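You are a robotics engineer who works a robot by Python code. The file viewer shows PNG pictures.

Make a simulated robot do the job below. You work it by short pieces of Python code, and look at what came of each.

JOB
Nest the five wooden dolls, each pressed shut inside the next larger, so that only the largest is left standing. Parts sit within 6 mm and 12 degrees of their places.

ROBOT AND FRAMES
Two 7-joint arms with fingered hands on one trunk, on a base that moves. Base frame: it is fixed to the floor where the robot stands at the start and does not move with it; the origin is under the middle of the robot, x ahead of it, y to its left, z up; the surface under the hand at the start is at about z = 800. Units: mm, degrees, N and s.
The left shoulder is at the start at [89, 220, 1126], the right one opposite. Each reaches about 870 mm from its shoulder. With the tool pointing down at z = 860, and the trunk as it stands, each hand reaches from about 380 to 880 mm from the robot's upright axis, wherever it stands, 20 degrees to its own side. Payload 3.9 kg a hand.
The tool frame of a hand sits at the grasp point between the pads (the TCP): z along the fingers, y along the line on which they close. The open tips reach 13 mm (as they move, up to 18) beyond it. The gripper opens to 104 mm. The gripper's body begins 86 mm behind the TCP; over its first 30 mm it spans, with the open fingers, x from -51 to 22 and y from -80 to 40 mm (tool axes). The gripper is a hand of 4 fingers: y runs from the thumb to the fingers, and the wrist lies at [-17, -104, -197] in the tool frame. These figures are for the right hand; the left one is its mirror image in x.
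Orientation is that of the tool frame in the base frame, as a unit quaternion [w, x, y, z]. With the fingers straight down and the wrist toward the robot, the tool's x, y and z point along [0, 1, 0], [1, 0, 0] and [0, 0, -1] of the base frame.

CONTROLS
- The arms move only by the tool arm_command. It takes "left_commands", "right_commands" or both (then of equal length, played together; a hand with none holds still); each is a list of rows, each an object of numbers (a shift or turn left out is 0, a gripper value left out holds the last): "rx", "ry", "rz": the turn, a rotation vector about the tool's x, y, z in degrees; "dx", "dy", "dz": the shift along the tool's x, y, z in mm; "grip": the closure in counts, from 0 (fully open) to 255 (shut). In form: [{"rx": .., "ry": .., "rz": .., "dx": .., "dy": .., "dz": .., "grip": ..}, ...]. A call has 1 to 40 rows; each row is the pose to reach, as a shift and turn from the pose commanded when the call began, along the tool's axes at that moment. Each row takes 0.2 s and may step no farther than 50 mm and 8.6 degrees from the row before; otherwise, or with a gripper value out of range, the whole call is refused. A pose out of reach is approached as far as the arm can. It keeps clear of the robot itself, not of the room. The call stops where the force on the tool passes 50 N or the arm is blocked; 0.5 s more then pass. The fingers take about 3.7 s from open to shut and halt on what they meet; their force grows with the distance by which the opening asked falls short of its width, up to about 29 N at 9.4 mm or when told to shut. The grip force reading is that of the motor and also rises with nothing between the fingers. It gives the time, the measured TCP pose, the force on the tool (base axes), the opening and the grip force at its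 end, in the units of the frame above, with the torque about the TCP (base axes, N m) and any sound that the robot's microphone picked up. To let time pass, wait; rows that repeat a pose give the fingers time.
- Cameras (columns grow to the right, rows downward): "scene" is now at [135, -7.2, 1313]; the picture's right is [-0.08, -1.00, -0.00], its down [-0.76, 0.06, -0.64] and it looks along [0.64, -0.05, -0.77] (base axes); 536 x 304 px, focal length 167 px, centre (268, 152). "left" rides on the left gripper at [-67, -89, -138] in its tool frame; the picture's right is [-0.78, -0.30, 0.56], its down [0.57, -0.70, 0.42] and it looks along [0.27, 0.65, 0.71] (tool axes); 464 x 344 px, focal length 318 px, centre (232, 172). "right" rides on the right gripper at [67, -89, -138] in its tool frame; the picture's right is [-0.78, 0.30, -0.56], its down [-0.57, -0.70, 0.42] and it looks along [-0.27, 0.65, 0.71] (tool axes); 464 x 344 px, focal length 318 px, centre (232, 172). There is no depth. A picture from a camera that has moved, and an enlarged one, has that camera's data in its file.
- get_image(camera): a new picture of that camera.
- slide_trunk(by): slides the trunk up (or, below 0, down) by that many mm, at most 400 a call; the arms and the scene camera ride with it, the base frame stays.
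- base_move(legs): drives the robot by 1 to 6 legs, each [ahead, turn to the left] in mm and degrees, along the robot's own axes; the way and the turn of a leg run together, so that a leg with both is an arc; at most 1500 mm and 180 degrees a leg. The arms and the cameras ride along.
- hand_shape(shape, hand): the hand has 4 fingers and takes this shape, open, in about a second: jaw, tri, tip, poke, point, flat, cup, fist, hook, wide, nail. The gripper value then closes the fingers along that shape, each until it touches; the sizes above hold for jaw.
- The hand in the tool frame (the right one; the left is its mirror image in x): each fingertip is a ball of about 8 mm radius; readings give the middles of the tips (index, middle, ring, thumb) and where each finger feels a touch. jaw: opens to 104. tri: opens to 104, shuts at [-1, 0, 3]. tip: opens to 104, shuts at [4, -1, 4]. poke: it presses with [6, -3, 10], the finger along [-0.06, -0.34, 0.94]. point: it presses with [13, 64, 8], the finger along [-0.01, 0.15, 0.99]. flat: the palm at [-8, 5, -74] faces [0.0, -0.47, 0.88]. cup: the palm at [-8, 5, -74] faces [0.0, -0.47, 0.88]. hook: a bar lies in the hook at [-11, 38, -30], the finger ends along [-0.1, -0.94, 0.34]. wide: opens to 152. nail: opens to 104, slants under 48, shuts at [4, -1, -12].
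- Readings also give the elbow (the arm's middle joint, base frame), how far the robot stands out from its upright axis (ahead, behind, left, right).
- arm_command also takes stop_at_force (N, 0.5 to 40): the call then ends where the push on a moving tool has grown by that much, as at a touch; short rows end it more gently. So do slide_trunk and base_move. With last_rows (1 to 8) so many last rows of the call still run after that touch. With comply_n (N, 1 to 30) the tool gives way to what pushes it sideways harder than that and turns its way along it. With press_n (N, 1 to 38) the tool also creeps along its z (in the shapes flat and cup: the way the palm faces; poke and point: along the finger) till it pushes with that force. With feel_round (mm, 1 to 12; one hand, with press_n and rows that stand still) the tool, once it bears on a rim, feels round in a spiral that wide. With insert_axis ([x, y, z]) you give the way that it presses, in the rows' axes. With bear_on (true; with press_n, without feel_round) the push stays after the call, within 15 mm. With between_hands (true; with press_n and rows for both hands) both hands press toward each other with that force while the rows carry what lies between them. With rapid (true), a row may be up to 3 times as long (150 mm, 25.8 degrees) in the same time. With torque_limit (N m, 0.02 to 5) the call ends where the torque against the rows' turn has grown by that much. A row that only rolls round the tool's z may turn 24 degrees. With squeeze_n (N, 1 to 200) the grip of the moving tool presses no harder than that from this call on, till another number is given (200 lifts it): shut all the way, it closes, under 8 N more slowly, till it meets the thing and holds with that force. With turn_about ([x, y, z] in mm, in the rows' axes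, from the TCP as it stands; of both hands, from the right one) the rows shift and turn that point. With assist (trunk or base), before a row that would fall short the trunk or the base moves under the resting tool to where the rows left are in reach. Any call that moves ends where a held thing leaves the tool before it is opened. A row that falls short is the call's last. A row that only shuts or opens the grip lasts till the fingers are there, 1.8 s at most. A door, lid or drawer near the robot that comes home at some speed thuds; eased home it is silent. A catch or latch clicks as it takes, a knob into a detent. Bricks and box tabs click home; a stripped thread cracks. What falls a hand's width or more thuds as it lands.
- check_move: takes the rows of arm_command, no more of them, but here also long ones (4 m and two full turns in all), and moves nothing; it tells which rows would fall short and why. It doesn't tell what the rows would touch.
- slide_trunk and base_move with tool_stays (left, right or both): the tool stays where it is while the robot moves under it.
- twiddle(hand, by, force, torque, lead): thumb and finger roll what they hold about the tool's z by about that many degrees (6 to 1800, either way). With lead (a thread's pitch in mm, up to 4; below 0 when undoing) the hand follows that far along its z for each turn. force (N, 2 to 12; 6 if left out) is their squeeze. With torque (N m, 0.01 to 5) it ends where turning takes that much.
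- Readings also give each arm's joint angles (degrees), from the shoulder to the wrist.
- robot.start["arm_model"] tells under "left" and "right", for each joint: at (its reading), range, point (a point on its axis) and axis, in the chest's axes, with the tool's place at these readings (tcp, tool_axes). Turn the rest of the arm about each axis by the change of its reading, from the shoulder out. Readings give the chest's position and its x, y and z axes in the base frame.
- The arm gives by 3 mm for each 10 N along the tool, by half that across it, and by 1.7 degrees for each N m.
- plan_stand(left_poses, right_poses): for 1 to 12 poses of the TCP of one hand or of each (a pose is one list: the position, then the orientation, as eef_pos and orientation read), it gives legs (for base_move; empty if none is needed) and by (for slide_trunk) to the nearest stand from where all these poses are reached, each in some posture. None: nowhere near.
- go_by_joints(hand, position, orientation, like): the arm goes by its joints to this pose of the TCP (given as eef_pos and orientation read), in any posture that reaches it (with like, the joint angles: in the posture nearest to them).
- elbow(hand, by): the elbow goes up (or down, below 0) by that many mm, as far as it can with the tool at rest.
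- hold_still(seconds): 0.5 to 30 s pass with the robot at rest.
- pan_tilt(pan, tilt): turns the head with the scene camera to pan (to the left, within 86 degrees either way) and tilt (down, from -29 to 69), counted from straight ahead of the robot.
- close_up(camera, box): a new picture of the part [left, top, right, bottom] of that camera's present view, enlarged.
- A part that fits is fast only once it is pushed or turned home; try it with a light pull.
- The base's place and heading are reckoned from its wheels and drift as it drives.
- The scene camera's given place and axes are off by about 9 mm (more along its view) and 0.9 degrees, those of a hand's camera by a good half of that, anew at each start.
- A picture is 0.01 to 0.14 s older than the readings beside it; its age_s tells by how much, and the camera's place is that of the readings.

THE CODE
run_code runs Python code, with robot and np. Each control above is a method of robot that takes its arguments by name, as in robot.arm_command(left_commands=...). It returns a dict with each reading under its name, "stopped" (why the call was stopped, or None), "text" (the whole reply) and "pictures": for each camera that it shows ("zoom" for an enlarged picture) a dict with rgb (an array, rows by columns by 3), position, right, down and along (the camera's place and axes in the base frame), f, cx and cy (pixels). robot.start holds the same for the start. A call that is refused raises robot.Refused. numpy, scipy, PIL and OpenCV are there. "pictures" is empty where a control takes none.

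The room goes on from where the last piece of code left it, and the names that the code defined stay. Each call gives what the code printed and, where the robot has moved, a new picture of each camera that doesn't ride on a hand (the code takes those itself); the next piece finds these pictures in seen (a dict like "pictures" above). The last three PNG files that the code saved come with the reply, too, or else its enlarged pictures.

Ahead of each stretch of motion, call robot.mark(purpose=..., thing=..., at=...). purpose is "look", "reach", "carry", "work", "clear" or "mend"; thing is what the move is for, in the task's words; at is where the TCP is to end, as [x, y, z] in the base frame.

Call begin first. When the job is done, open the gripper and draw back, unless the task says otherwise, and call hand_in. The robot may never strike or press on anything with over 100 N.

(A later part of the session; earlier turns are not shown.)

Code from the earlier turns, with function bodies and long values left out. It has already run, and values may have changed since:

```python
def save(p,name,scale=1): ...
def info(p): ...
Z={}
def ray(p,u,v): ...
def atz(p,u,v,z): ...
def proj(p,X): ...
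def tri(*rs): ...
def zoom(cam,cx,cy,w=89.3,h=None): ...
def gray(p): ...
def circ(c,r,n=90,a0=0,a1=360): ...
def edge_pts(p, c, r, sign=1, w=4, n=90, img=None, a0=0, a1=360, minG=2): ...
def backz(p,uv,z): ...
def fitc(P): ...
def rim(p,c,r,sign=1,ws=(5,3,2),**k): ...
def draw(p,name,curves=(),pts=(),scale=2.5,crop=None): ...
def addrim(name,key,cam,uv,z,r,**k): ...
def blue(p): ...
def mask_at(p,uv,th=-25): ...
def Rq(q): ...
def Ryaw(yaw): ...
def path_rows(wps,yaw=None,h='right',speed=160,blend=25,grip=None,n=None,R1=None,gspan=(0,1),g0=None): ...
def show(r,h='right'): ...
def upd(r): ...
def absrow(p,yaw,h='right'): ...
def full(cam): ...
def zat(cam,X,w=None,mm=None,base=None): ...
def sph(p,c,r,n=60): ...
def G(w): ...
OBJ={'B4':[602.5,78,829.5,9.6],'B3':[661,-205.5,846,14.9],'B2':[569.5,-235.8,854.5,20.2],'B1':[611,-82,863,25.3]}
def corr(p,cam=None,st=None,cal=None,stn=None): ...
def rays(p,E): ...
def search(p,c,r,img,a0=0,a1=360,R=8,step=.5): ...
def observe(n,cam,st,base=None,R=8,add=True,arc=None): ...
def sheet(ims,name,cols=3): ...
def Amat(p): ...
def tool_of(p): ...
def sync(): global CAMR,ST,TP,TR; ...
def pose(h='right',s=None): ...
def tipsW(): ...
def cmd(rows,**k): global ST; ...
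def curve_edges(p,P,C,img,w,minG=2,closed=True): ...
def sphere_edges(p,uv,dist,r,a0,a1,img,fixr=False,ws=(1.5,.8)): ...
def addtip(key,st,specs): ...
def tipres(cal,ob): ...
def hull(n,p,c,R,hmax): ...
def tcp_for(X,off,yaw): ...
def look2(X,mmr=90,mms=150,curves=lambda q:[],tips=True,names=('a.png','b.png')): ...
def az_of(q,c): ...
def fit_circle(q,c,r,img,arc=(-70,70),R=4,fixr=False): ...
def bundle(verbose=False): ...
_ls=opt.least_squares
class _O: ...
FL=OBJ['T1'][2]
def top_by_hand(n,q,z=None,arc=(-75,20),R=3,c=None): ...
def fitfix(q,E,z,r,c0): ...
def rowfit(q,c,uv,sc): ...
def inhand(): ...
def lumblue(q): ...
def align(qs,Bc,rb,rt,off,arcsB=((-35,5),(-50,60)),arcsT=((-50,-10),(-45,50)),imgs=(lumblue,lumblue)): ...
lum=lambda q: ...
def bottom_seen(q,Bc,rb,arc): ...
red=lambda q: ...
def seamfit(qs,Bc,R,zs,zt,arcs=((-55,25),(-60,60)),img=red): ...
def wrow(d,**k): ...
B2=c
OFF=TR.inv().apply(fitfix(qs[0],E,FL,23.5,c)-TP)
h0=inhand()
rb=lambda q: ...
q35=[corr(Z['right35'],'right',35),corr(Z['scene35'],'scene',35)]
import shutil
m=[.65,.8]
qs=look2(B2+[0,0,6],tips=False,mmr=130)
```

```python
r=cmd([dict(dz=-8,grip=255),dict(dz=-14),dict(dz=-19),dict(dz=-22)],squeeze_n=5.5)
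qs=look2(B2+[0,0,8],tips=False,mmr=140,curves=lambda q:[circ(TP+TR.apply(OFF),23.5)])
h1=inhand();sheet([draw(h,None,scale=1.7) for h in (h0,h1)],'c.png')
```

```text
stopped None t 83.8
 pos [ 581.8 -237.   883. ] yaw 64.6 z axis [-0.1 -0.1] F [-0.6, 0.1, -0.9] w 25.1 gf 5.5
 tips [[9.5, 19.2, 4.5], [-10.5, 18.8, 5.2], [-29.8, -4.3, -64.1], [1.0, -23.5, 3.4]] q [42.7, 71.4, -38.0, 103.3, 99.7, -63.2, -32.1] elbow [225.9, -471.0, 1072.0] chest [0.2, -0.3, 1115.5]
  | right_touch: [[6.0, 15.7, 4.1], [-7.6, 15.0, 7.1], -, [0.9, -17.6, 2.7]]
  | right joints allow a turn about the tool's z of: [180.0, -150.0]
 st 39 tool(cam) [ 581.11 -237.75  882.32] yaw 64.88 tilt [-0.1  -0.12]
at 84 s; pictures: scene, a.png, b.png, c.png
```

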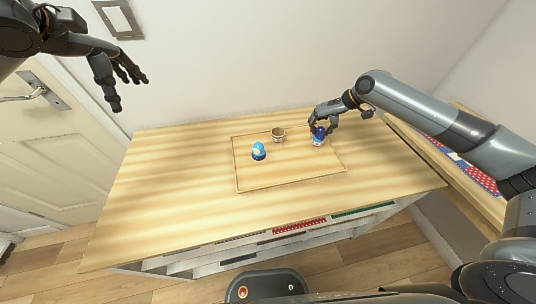

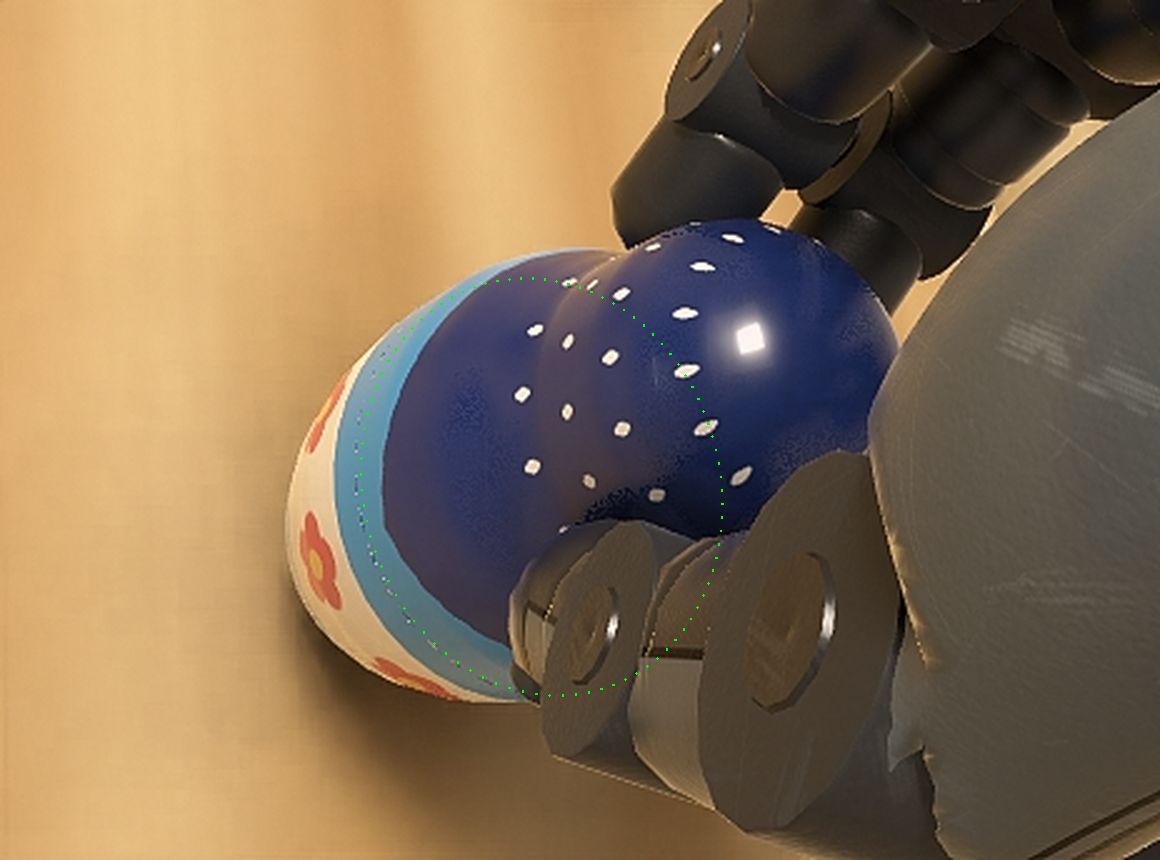

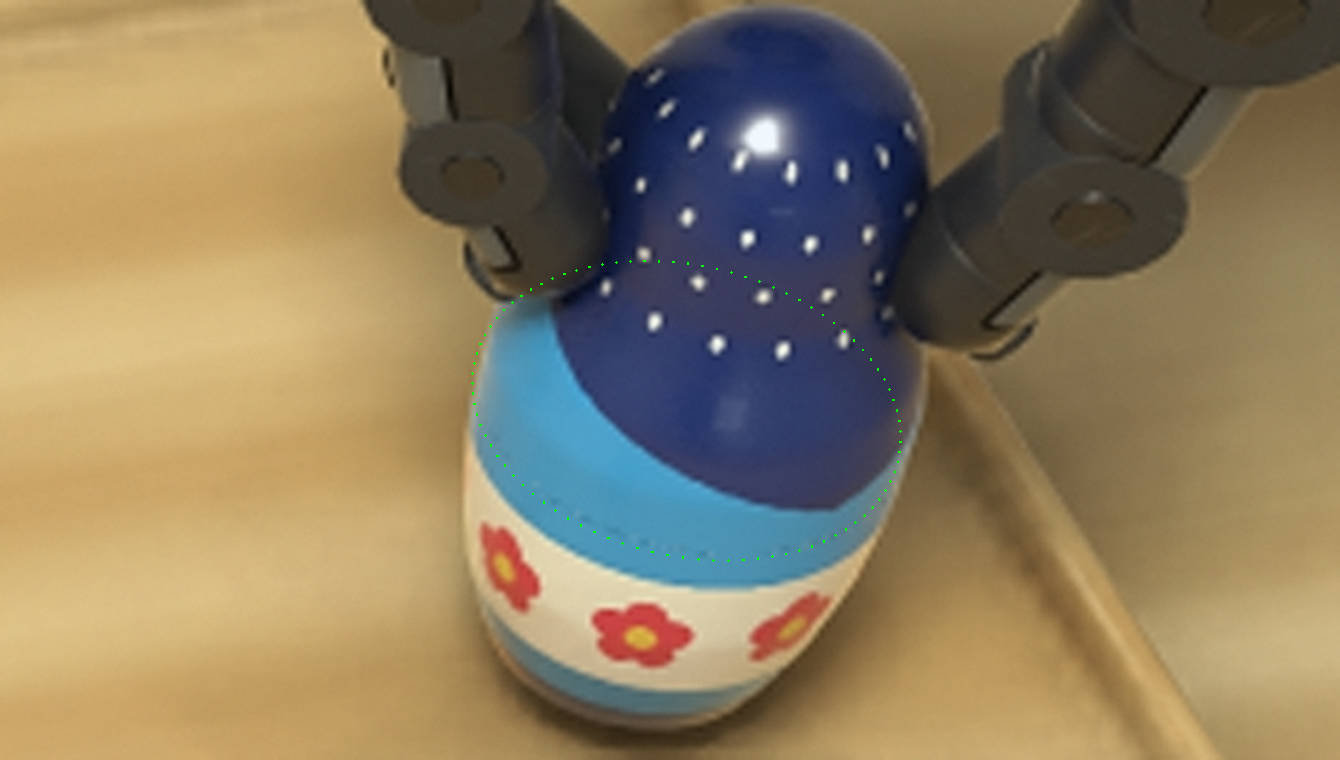

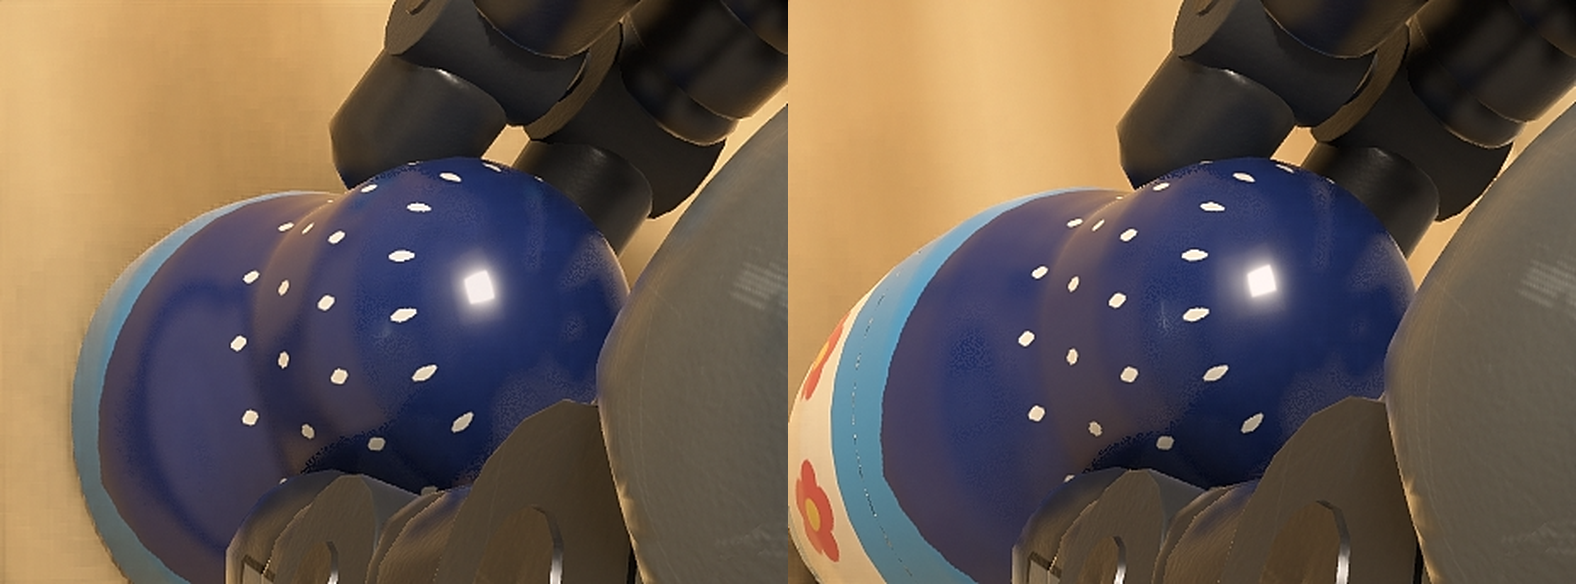

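```python
B1=OBJ['B1'][:3].copy()
OFF=np.array([-.7,-.3,32.5])
tg=tcp_for([B1[0],B1[1],863+33.3],OFF,65);print(tg)
robot.mark(purpose='carry',thing='second largest doll',at=[float(tg[0]),float(tg[1]),876.5])
r=cmd(path_rows([[TP[0]+4,TP[1]+15,942],[tg[0],tg[1],948],tg],yaw=65,speed=135,blend=35))
qs=look2(B1+[0,0,18],curves=lambda q:[circ(B1,25.76),circ(TP+TR.apply(OFF),23.5)],tips=False,mmr=160,mms=190)
m1=bottom_seen(qs[0],B1,25.76,(-90,70));m2=bottom_seen(qs[1],B1,25.76,(-90,90))
```

```text
[622.96 -85.03 928.8 ]
stopped None t 86.5
 pos [622.7 -86.7 928.6] yaw 64.6 z axis [-0.1 -0.1] F [-0.1, -0.3, -0.6] w 22.9 gf 5.9
 tips [[9.5, 19.2, 4.5], [-11.6, 20.0, 4.4], [-29.8, -4.3, -64.1], [0.3, -22.7, 2.9]] q [60.6, 52.4, -47.4, 97.1, 87.6, -66.4, -14.1] elbow [315.9, -392.6, 1066.9] chest [0.3, -0.4, 1115.3]
  | right_touch: [[5.7, 14.9, 5.5], [-8.9, 15.5, 7.3], -, [0.0, -17.5, 4.2]]
  | right joints allow a turn about the tool's z of: [200.0, -80.0]
 st 40 tool(cam) [622.6  -85.83 929.41] yaw 64.90 tilt [-0.18 -0.21]
right bottom [623.87 -86.37 854.02] r 25.8 (np.int64(90), 90, 0.04) move [  0.86   0.14 -42.89]
scene bottom [623.45 -85.35 854.02] r 25.7 (np.int64(90), 90, 0.05) move [  0.44   1.17 -42.89]
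at 87 s; pictures: scene, a.png, b.png
```

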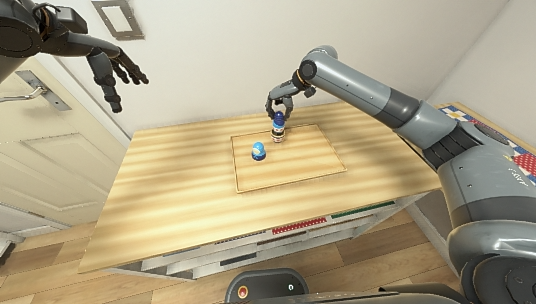

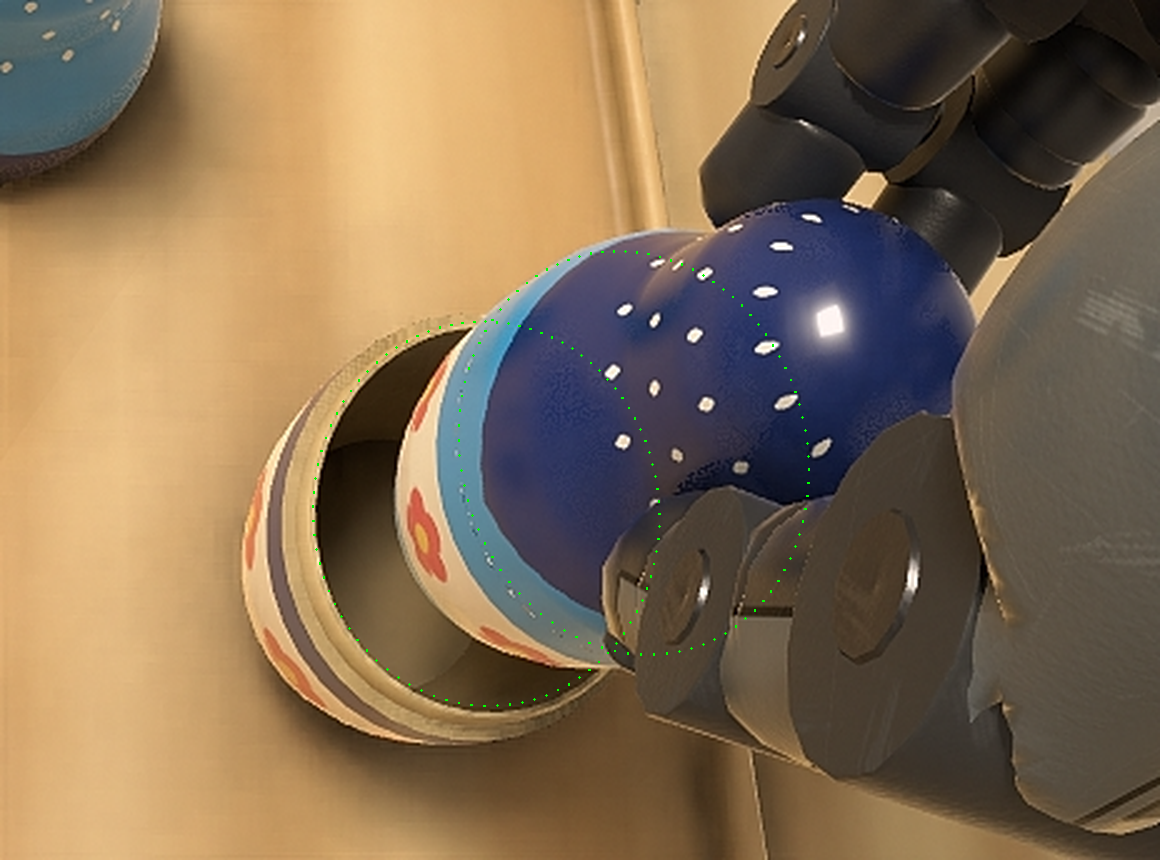

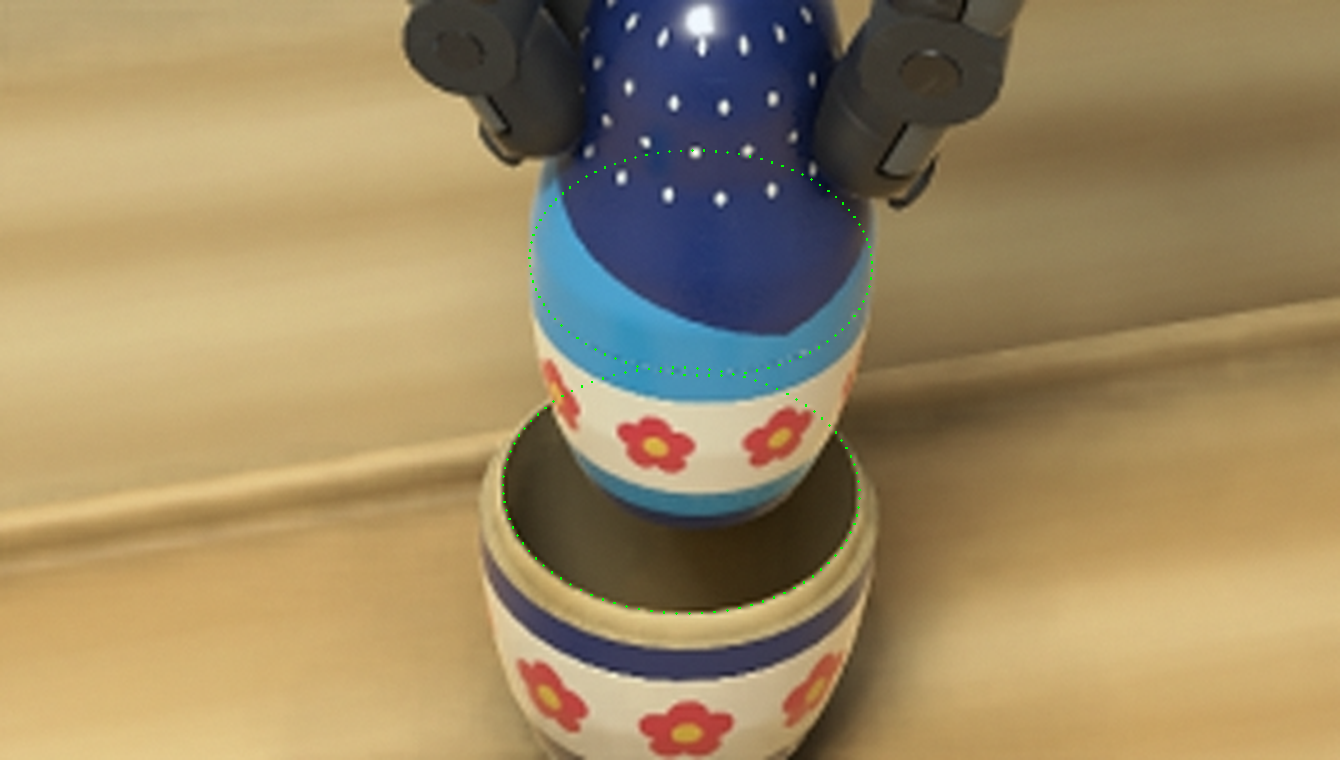

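```python
p0=TP.copy()
r=cmd(path_rows([p0+[.2,.4,-6],[p0[0]+.2,p0[1]+.4,874.8]],speed=40,blend=3),stop_at_force=2.5)
qs=look2(B1+[0,0,6],curves=lambda q:[circ(B1,25.76)],tips=False,mmr=160,mms=190)
```

```text
stopped None t 89.5
 pos [623.7 -82.2 876.5] yaw 64.6 z axis [-0.  -0.1] F [0.7, 0.5, 1.2] w 22.9 gf 5.9
 tips [[9.5, 19.2, 4.5], [-10.8, 18.9, 4.4], [-29.8, -4.3, -64.1], [0.3, -22.7, 2.9]] q [56.4, 50.3, -49.8, 95.8, 83.9, -62.0, -16.0] elbow [308.5, -388.3, 1046.2] chest [-0.1, -0.2, 1115.4]
  | right_touch: [[5.5, 14.9, 5.8], [-8.0, 14.9, 7.0], -, [-0.3, -17.8, 4.0]]
  | right joints allow a turn about the tool's z of: [190.0, -80.0]
 st 41 tool(cam) [622.97 -83.43 875.49] yaw 64.85 tilt [-0.13 -0.21]
at 90 s; pictures: scene, a.png, b.png
```

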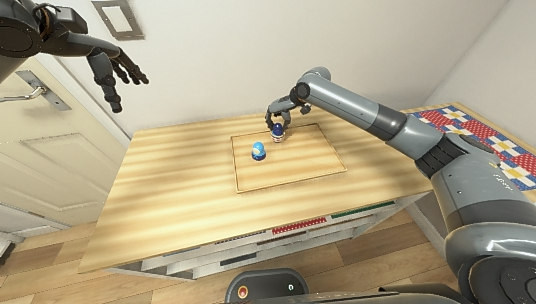

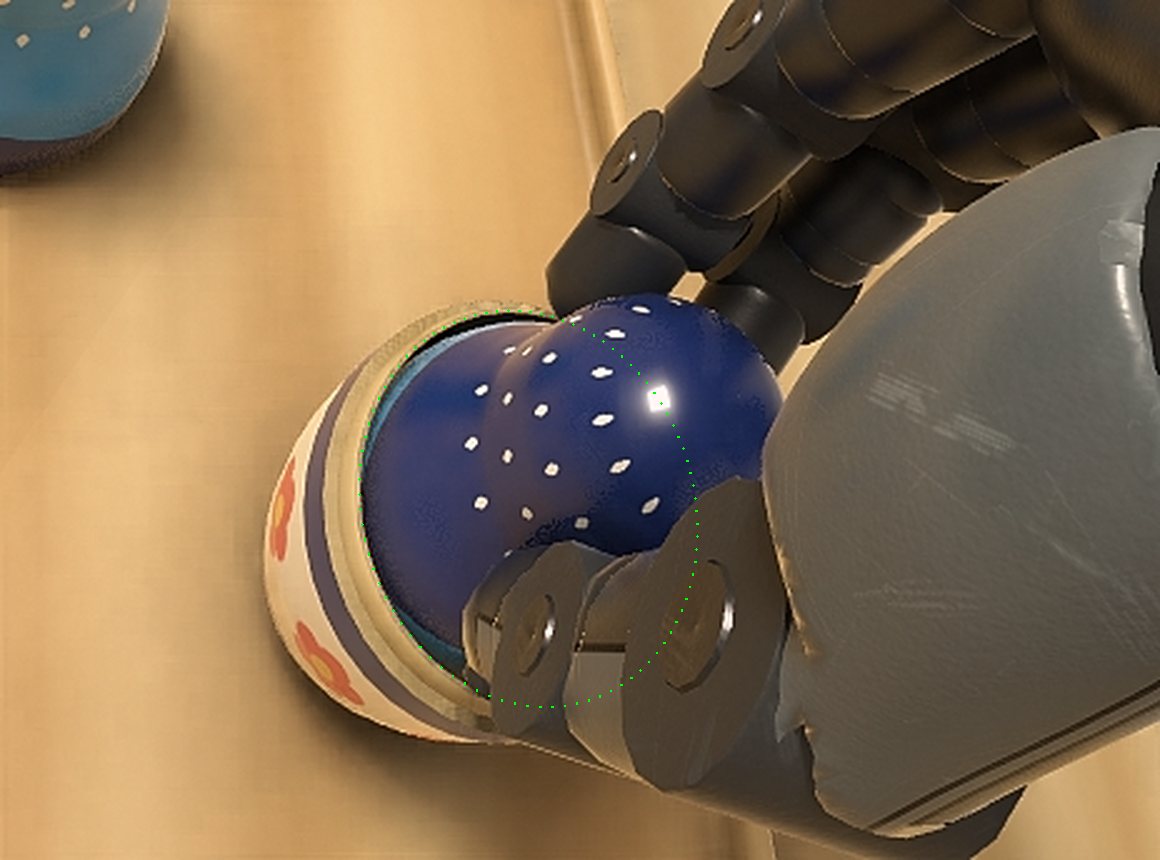

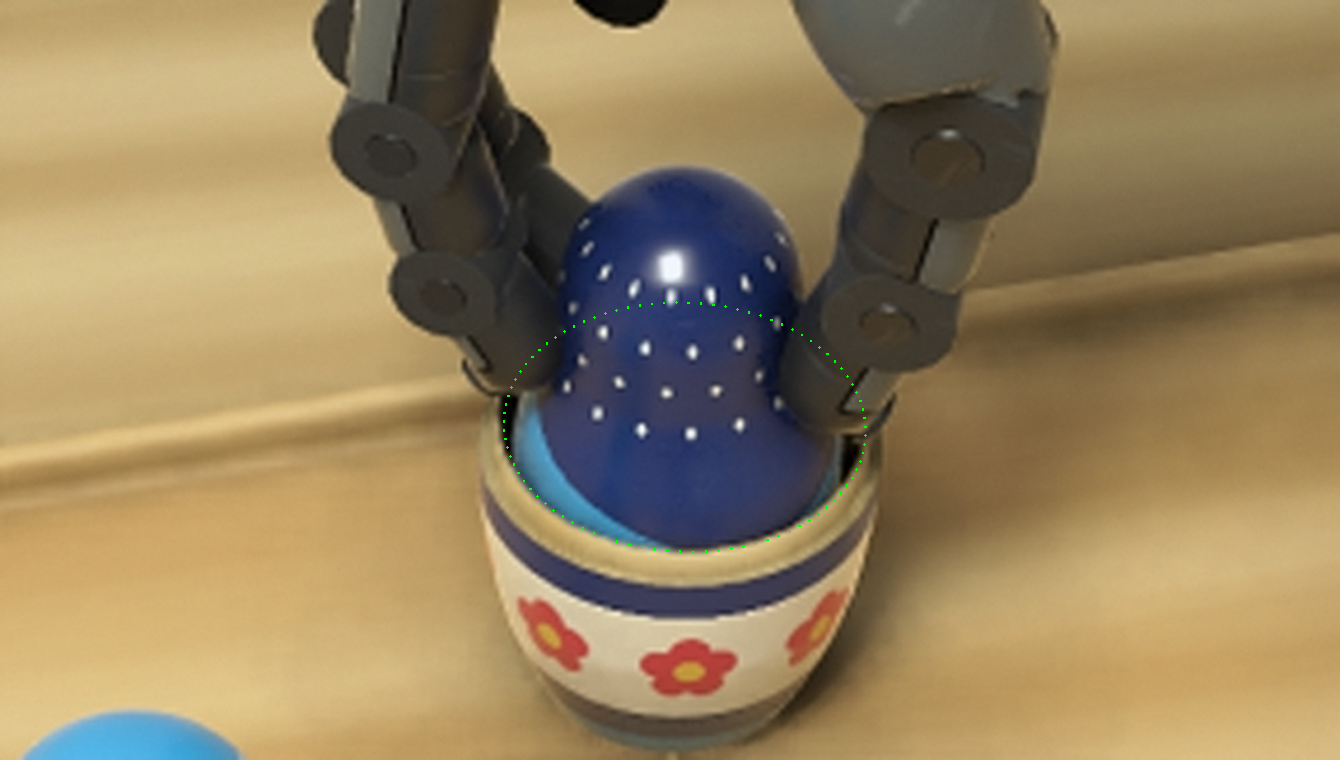

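```python
robot.mark(purpose='clear',thing='second largest doll',at=[623,-84,920])
r=cmd([dict(grip=G(37)),dict(dz=-2,grip=G(46)),dict(dz=-9,grip=G(52)),dict(dz=-22,grip=G(59)),dict(dz=-37),dict(dz=-46)])
qs=look2(B1+[0,0,10],tips=False,mmr=160,mms=190,names=('c.png','d.png'))
sheet([draw(q,None,scale=1.6) for q in qs],'c.png')
c,r_,E,qq=fit_circle(qs[1],B1,25.76,gray(qs[1]),arc=(-90,90));print('B1 scene',c,r_);B1=c
for q in qs:
    c,r_,E,qq=fit_circle(q,B1,25.76,gray(q),arc=(-60,40),R=2.5);cb=fitfix(q,E,B1[2],25.76,B1)
    c,r_,E,qq=fit_circle(q,cb-[0,0,4.6],28.85,-red(q),arc=(-55,45),R=1)
    s=_ls(lambda x:np.linalg.norm(backz(q,E,x[0])[:,:2]-cb[:2],axis=1)-28.85,[849]);print(q['cam'],'seam z',s.x)
T1=OBJ['T1'][:3].copy()
tg=tcp_for(T1+[0,0,34],[-1.3,-.5,3.7],63);print(tg)
robot.mark(purpose='reach',thing='top of the largest doll',at=[float(v) for v in tg])
r=cmd(path_rows([[tg[0],tg[1],922],tg+[0,0,1]],yaw=63,speed=160,blend=35))
qs=look2(T1+[0,0,24],curves=lambda q:[circ(T1,28.88)],mmr=160,mms=190)
print('in tool',TR.inv().apply(T1+[0,0,34]-TP));c,r_,E=top_by_hand('T1',qs[0],arc=(-60,15));print(TR.inv().apply(fitfix(qs[0],E,FL,28.9,c)-TP))
```

```text
stopped None t 92.4
 pos [623.8 -84.8 921.1] yaw 64.6 z axis [-0.  -0.1] F [-0.7, 0.4, 0.5] w 56.6 gf 0.1
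 tips [[9.9, 37.3, 4.0], [-11.9, 36.9, 4.4], [-29.7, -7.1, -54.2], [0.1, -37.7, 3.2]] q [59.8, 52.3, -47.9, 97.1, 87.0, -65.5, -14.4] elbow [311.7, -394.1, 1065.4] chest [0.3, 0.3, 1115.4]
  | right joints allow a turn about the tool's z of: [200.0, -80.0]
 st 42 tool(cam) [621.69 -84.8  922.53] yaw 64.83 tilt [-0.04 -0.11]
B1 scene [623.28 -85.43 854.02] 25.748196587745724
right seam z [849.78]
scene seam z [850.05]
[547.53  -2.79 843.85]
stopped None t 94.6
 pos [550.   -2.1 844. ] yaw 63.2 z axis [0.1 0.2] F [-0.3, 0.6, -0.2] w 56.6 gf 0.1
 tips [[9.9, 37.3, 4.0], [-11.9, 36.9, 4.4], [-29.7, -7.1, -54.2], [0.1, -37.7, 3.2]] q [53.0, 48.1, -57.8, 110.8, 67.1, -56.8, 5.3] elbow [305.5, -384.5, 1019.9] chest [-0.3, 0.4, 1116.4]
  | right joints allow a turn about the tool's z of: [160.0, -170.0]
 st 43 tool(cam) [548.51  -2.8  843.2 ] yaw 63.24 tilt [0.04 0.25]
in tool [-0.43 -0.95  3.04]
T1 seen at [548.5   -3.87 806.15] r 28.58 (np.int64(90), 90, 0.03) in tool [-0.53 -1.12 37.04]
[-0.83 -0.95 37.04]
at 95 s; pictures: scene, c.png, a.png, b.png
```

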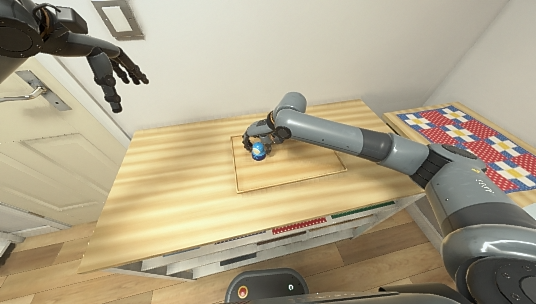

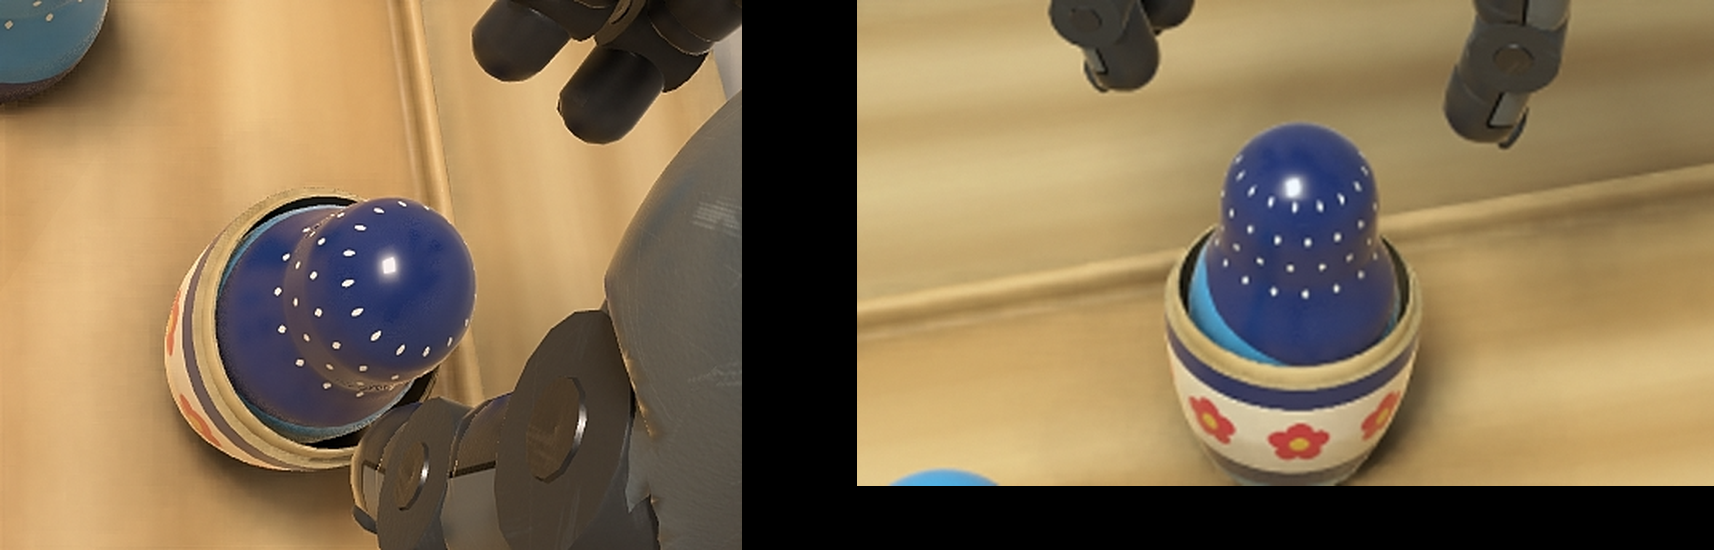

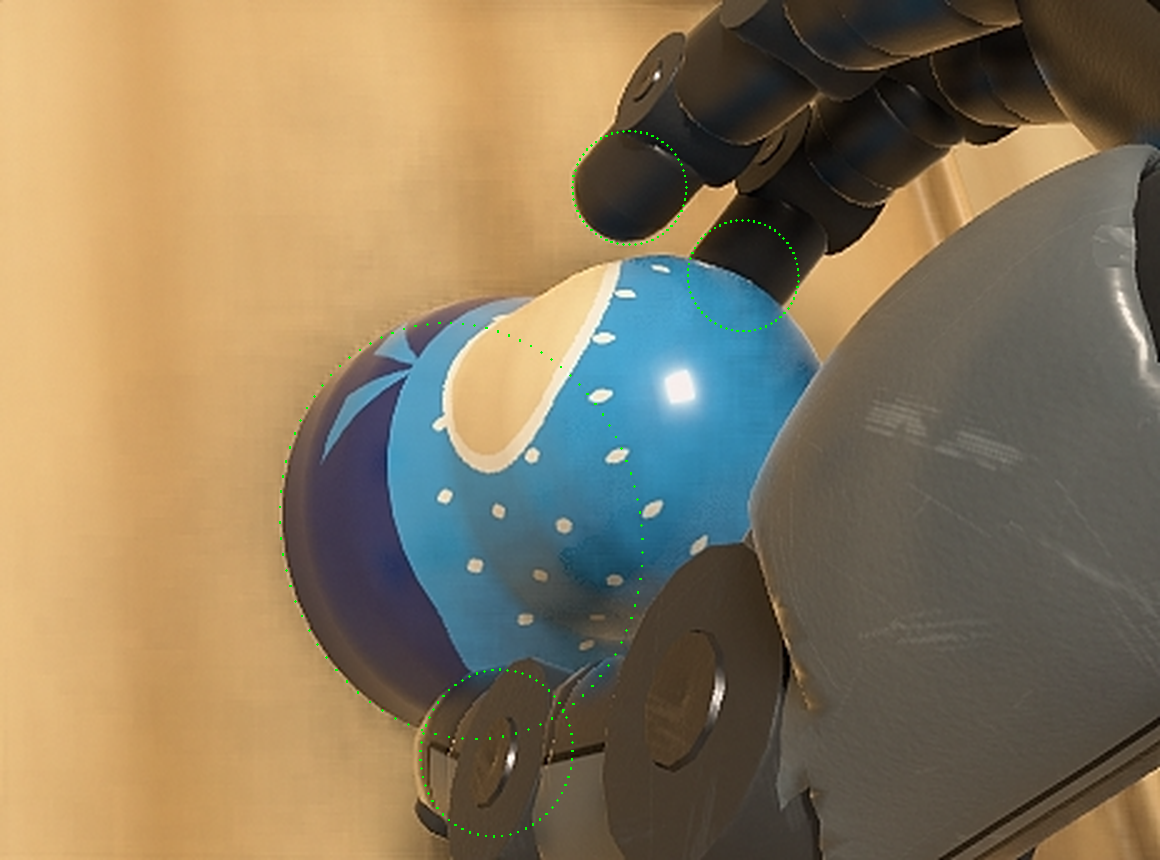

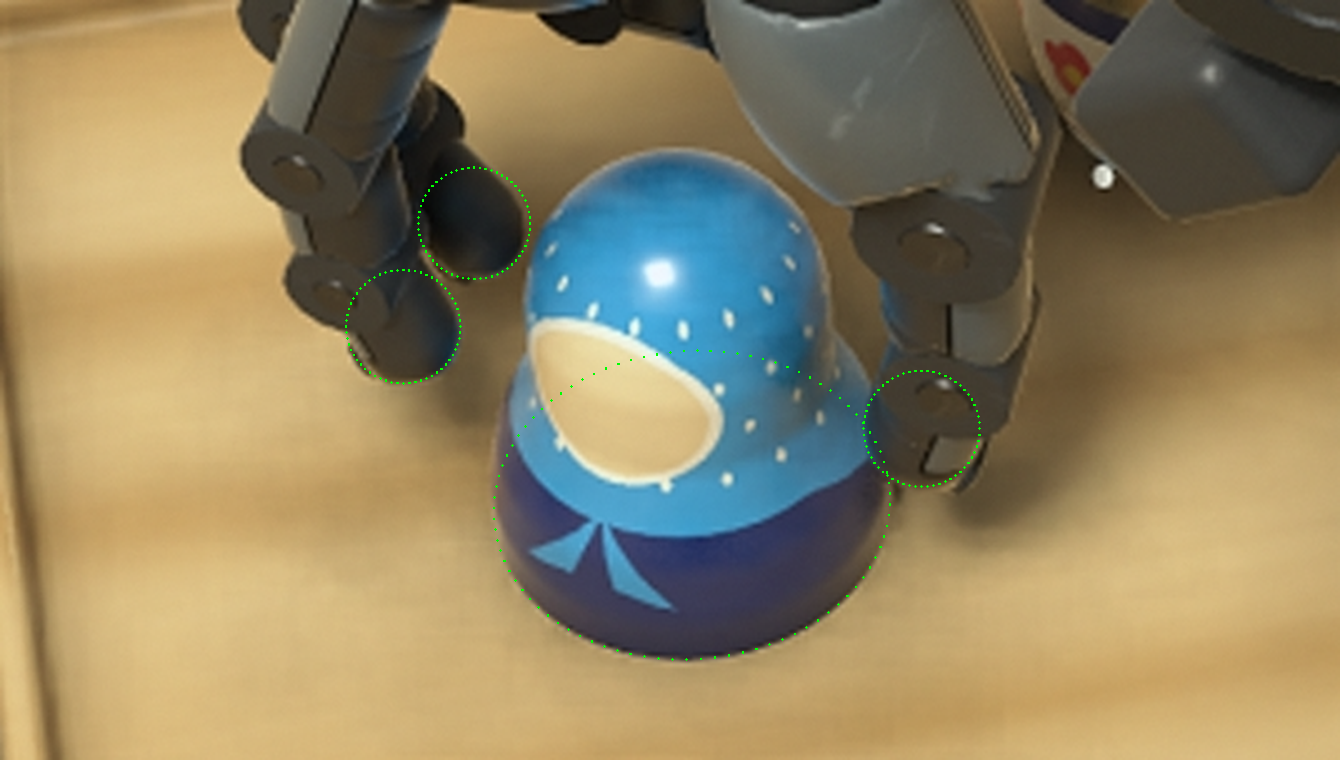

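```python
r=cmd([dict(dz=-1,grip=G(50)),dict(dz=-1,grip=255)],squeeze_n=5.5)
qs=look2(T1+[0,0,24],curves=lambda q:[circ(T1,28.88)],mmr=160,mms=190)
c,r_,E=top_by_hand('T1',qs[0],arc=(-55,20),c=T1);OFF=TR.inv().apply(fitfix(qs[0],E,FL,28.85,c)-TP);print(OFF)
h0=inhand()
```

```text
stopped None t 96.5
 pos [549.2  -2.2 843.4] yaw 63.2 z axis [0.1 0.2] F [0.9, -0.5, -0.7] w 35.8 gf 3.6
 tips [[8.8, 24.9, 4.0], [-11.2, 24.8, 3.8], [-29.6, -7.5, -59.2], [-0.2, -28.3, 2.7]] q [53.1, 48.2, -57.8, 110.8, 67.1, -56.9, 5.3] elbow [304.3, -386.2, 1023.1] chest [-0.3, 0.4, 1116.4]
  | right_touch: [[8.4, 18.5, 4.1], [-9.3, 19.3, 4.4], -, [1.2, -21.2, 3.3]]
  | right joints allow a turn about the tool's z of: [160.0, -170.0]
 st 44 tool(cam) [546.68  -3.27 844.08] yaw 63.24 tilt [-0.01  0.22]
T1 seen at [547.19  -3.82 806.15] r 28.85 (np.int64(90), 90, 0.03) in tool [-0.77 -0.4  37.92]
[-0.77 -0.4  37.92]
at 96 s; pictures: scene, a.png, b.png
```

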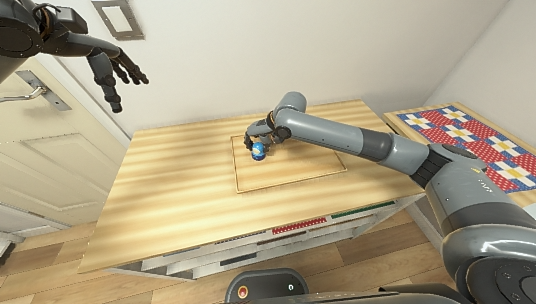

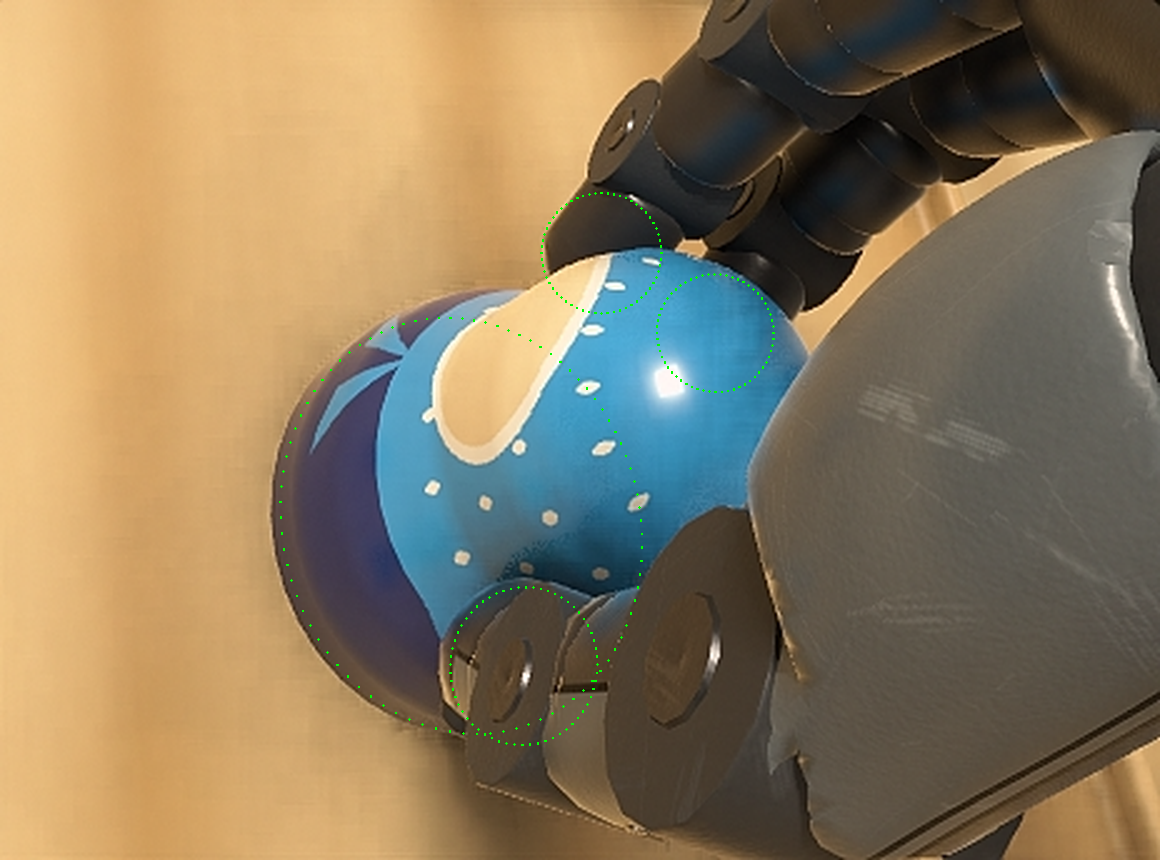

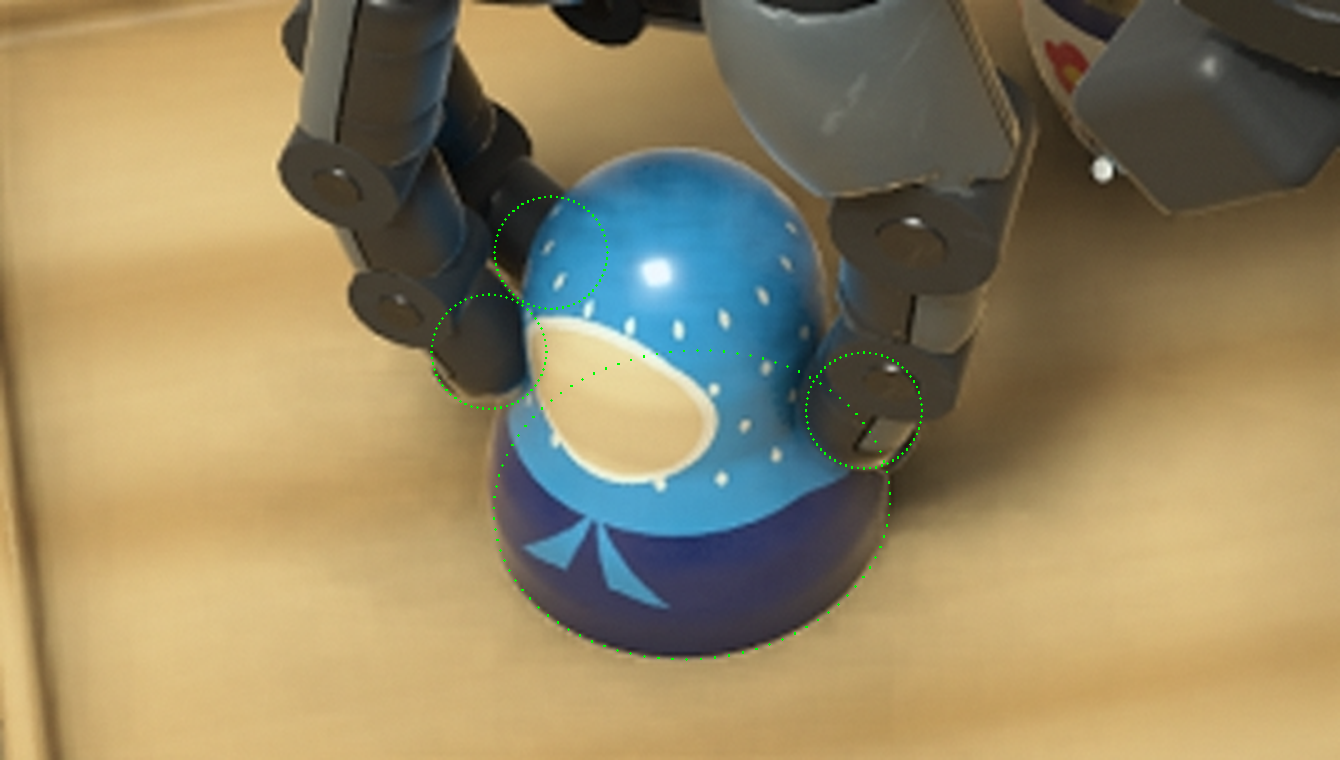

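```python
tg=tcp_for([B1[0]-.8,B1[1]-.4,862.5],OFF,64);print(tg)
robot.mark(purpose='carry',thing='top of the largest doll',at=[float(tg[0]),float(tg[1]),888.0])
r=cmd(path_rows([[TP[0]+4,TP[1]-4,955],[tg[0],tg[1],965],tg],yaw=64,speed=120,blend=32))
qs=look2(B1+[0,0,8],curves=lambda q:[circ(B1-[0,0,4.3],28.85),circ(TP+TR.apply(OFF),28.85)],tips=False,mmr=160,mms=190)
m1=bottom_seen(qs[0],B1,25.76,(-30,30))
```

```text
[621.97 -85.13 900.42]
stopped None t 100.3
 pos [625.9 -83.8 899.8] yaw 63.6 z axis [-0.1 -0.3] F [-0.2, 0.2, 0.1] w 35.7 gf 3.6
 tips [[8.8, 24.9, 4.0], [-11.2, 24.8, 3.8], [-30.4, -5.2, -60.0], [-0.2, -28.3, 2.7]] q [58.2, 51.4, -49.0, 96.8, 84.6, -63.6, -13.7] elbow [312.6, -392.1, 1054.4] chest [-0.3, 0.3, 1116.3]
  | right_touch: [[8.1, 19.4, 2.6], [-8.9, 18.7, 4.1], -, [0.5, -20.4, 3.7]]
  | right joints allow a turn about the tool's z of: [200.0, -80.0]
 st 45 tool(cam) [624.07 -84.48 900.13] yaw 63.80 tilt [-0.1  -0.23]
right bottom [623.47 -86.31 854.02] r 28.3 (np.int64(89), 90, 0.08) move [-1.05 -0.98 -8.18]
at 100 s; pictures: scene, a.png, b.png
```

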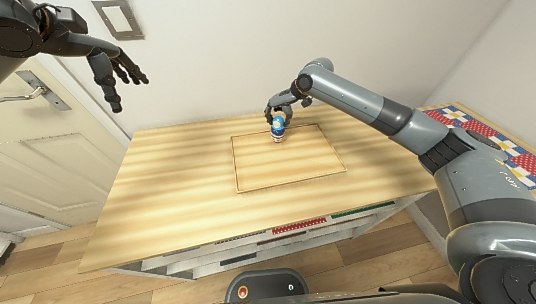

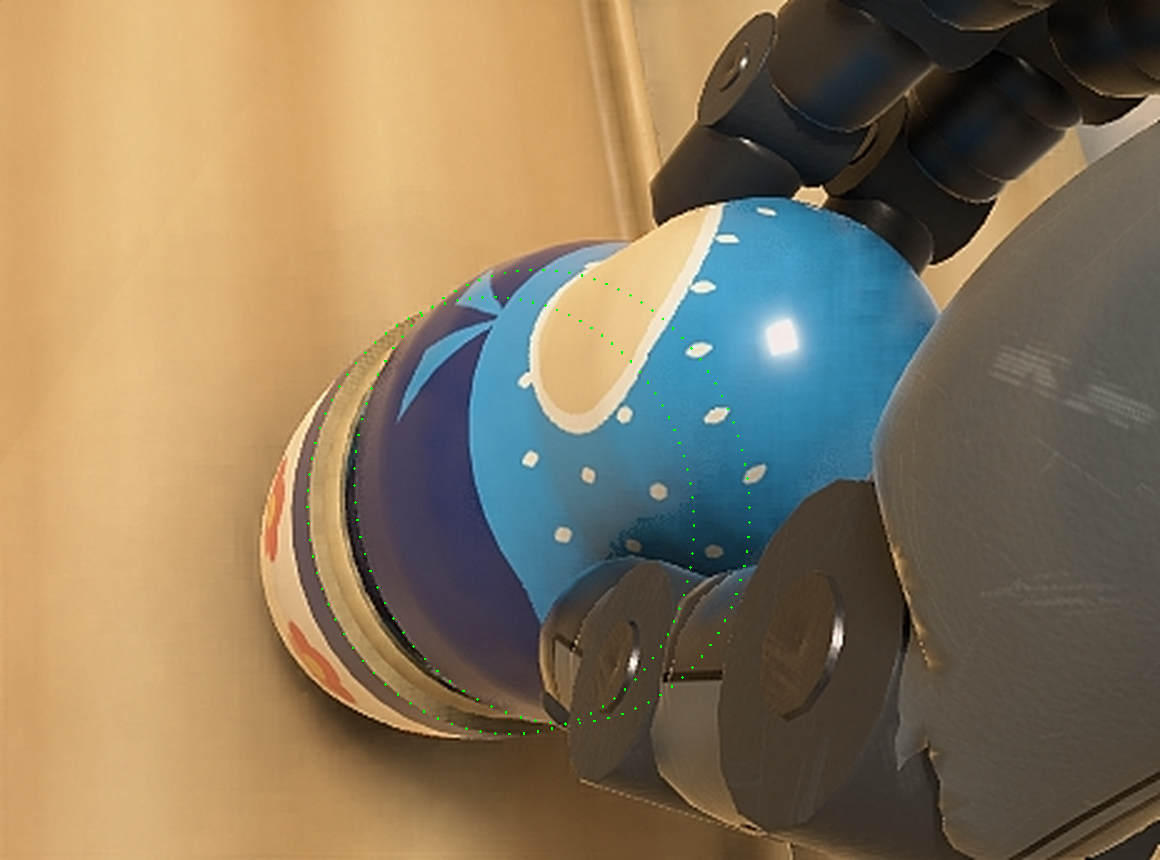

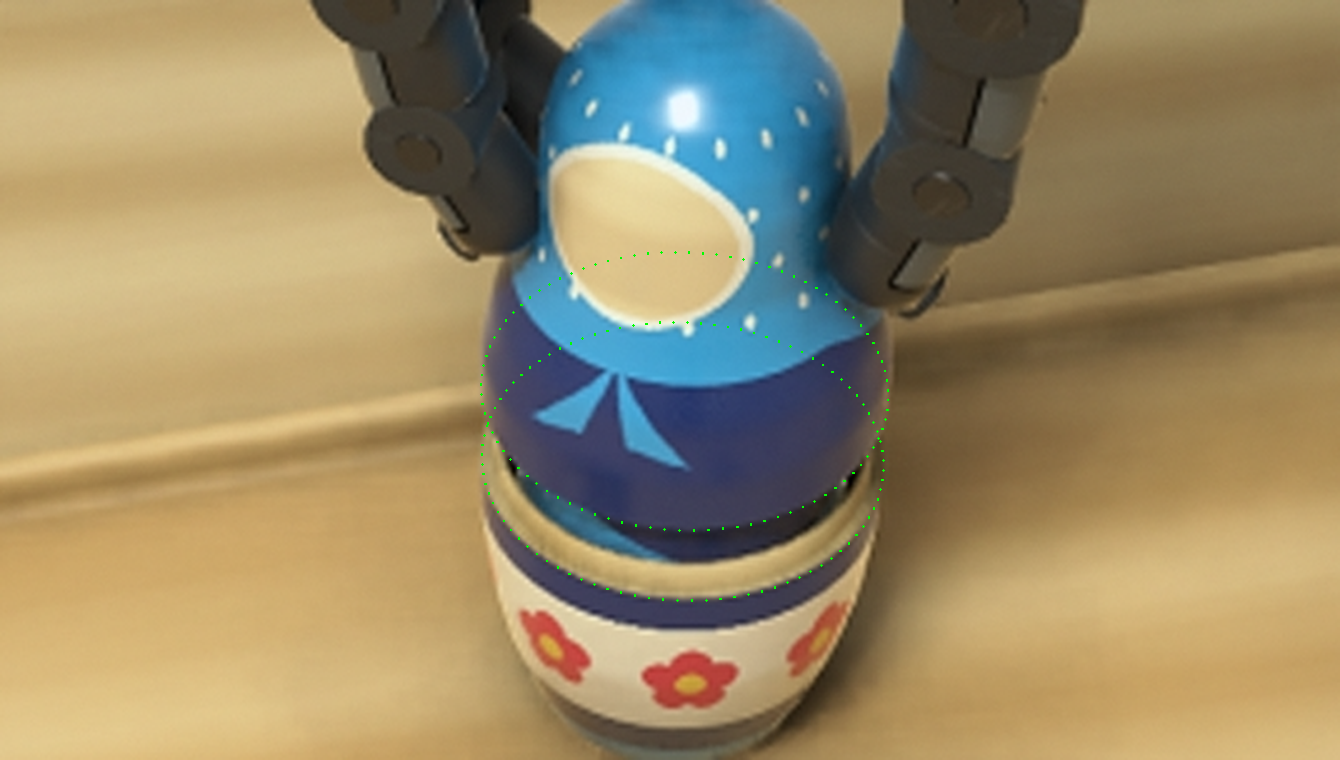

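```python
ms=[]
for q,arc in zip(qs,((-55,45),(-65,65))):
    c,r_,E,qq=fit_circle(q,B1-[0,0,4.2],28.85,-red(q),arc=arc,R=1.5);cb=fitfix(q,E,849.8,28.85,B1);ms.append(cb-(TP+TR.apply(OFF)));print(q['cam'],cb,r_,ms[-1])
m=.7*(ms[0]*.6+ms[1]*.4)[:2];print(m);assert np.linalg.norm(m)<1.6
r=cmd([wrow([m[0],m[1],z]) for z in (-1,-3,-5,-6.3)],stop_at_force=3)
qs=look2(B1+[0,0,8],tips=False,mmr=160,mms=190)
zt=(TP+TR.apply(OFF))[2]
for z in (zt-.7,zt+.7): print(z);mv=seamfit(qs,B1,28.85,849.8,z,arcs=((-50,40),(-65,65)))
```

```text
right [623.42 -85.47 849.8 ] 28.884129685701215 [ -1.1   -0.14 -12.41]
scene [623.58 -85.33 849.8 ] 28.840422288032816 [ -0.94  -0.   -12.41]
[-0.72 -0.06]
stopped None t 101.4
 pos [624.7 -84.3 894.1] yaw 63.6 z axis [-0.1 -0.3] F [-0.1, -0.4, -0.1] w 34.8 gf 3.7
 tips [[8.8, 24.9, 4.0], [-11.2, 24.8, 3.8], [-30.0, -4.9, -60.8], [-0.2, -28.3, 2.7]] q [57.8, 51.3, -49.2, 96.8, 84.2, -63.1, -13.8] elbow [313.6, -392.1, 1053.1] chest [-0.3, 0.3, 1116.3]
  | right_touch: [[8.0, 19.8, 3.8], [-9.1, 19.4, 4.2], -, [1.1, -20.1, 3.6]]
  | right joints allow a turn about the tool's z of: [200.0, -80.0]
 st 46 tool(cam) [623.05 -84.48 896.  ] yaw 63.77 tilt [-0.12 -0.33]
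857.3855095351403
right bottom [623.59 -85.39 849.8 ] top [623.04 -84.95 857.39] move [ 0.55 -0.44 -7.59] r 29.2 29.2 top in tool [-0.17 -0.19 38.62]
scene bottom [623.6  -85.33 849.8 ] top [622.47 -84.69 857.39] move [ 1.13 -0.64 -7.59] r 28.9 28.9 top in tool [ 0.45 -0.2  38.62]
858.7855095351404
right bottom [623.59 -85.39 849.8 ] top [622.53 -85.21 858.79] move [ 1.06 -0.18 -8.99] r 29.2 29.0 top in tool [ 0.17 -0.65 37.22]
scene bottom [623.6  -85.33 849.8 ] top [621.1  -84.49 858.79] move [ 2.49 -0.84 -8.99] r 28.9 28.8 top in tool [ 1.77 -0.64 37.22]
at 101 s; pictures: scene, a.png, b.png, e.png
```

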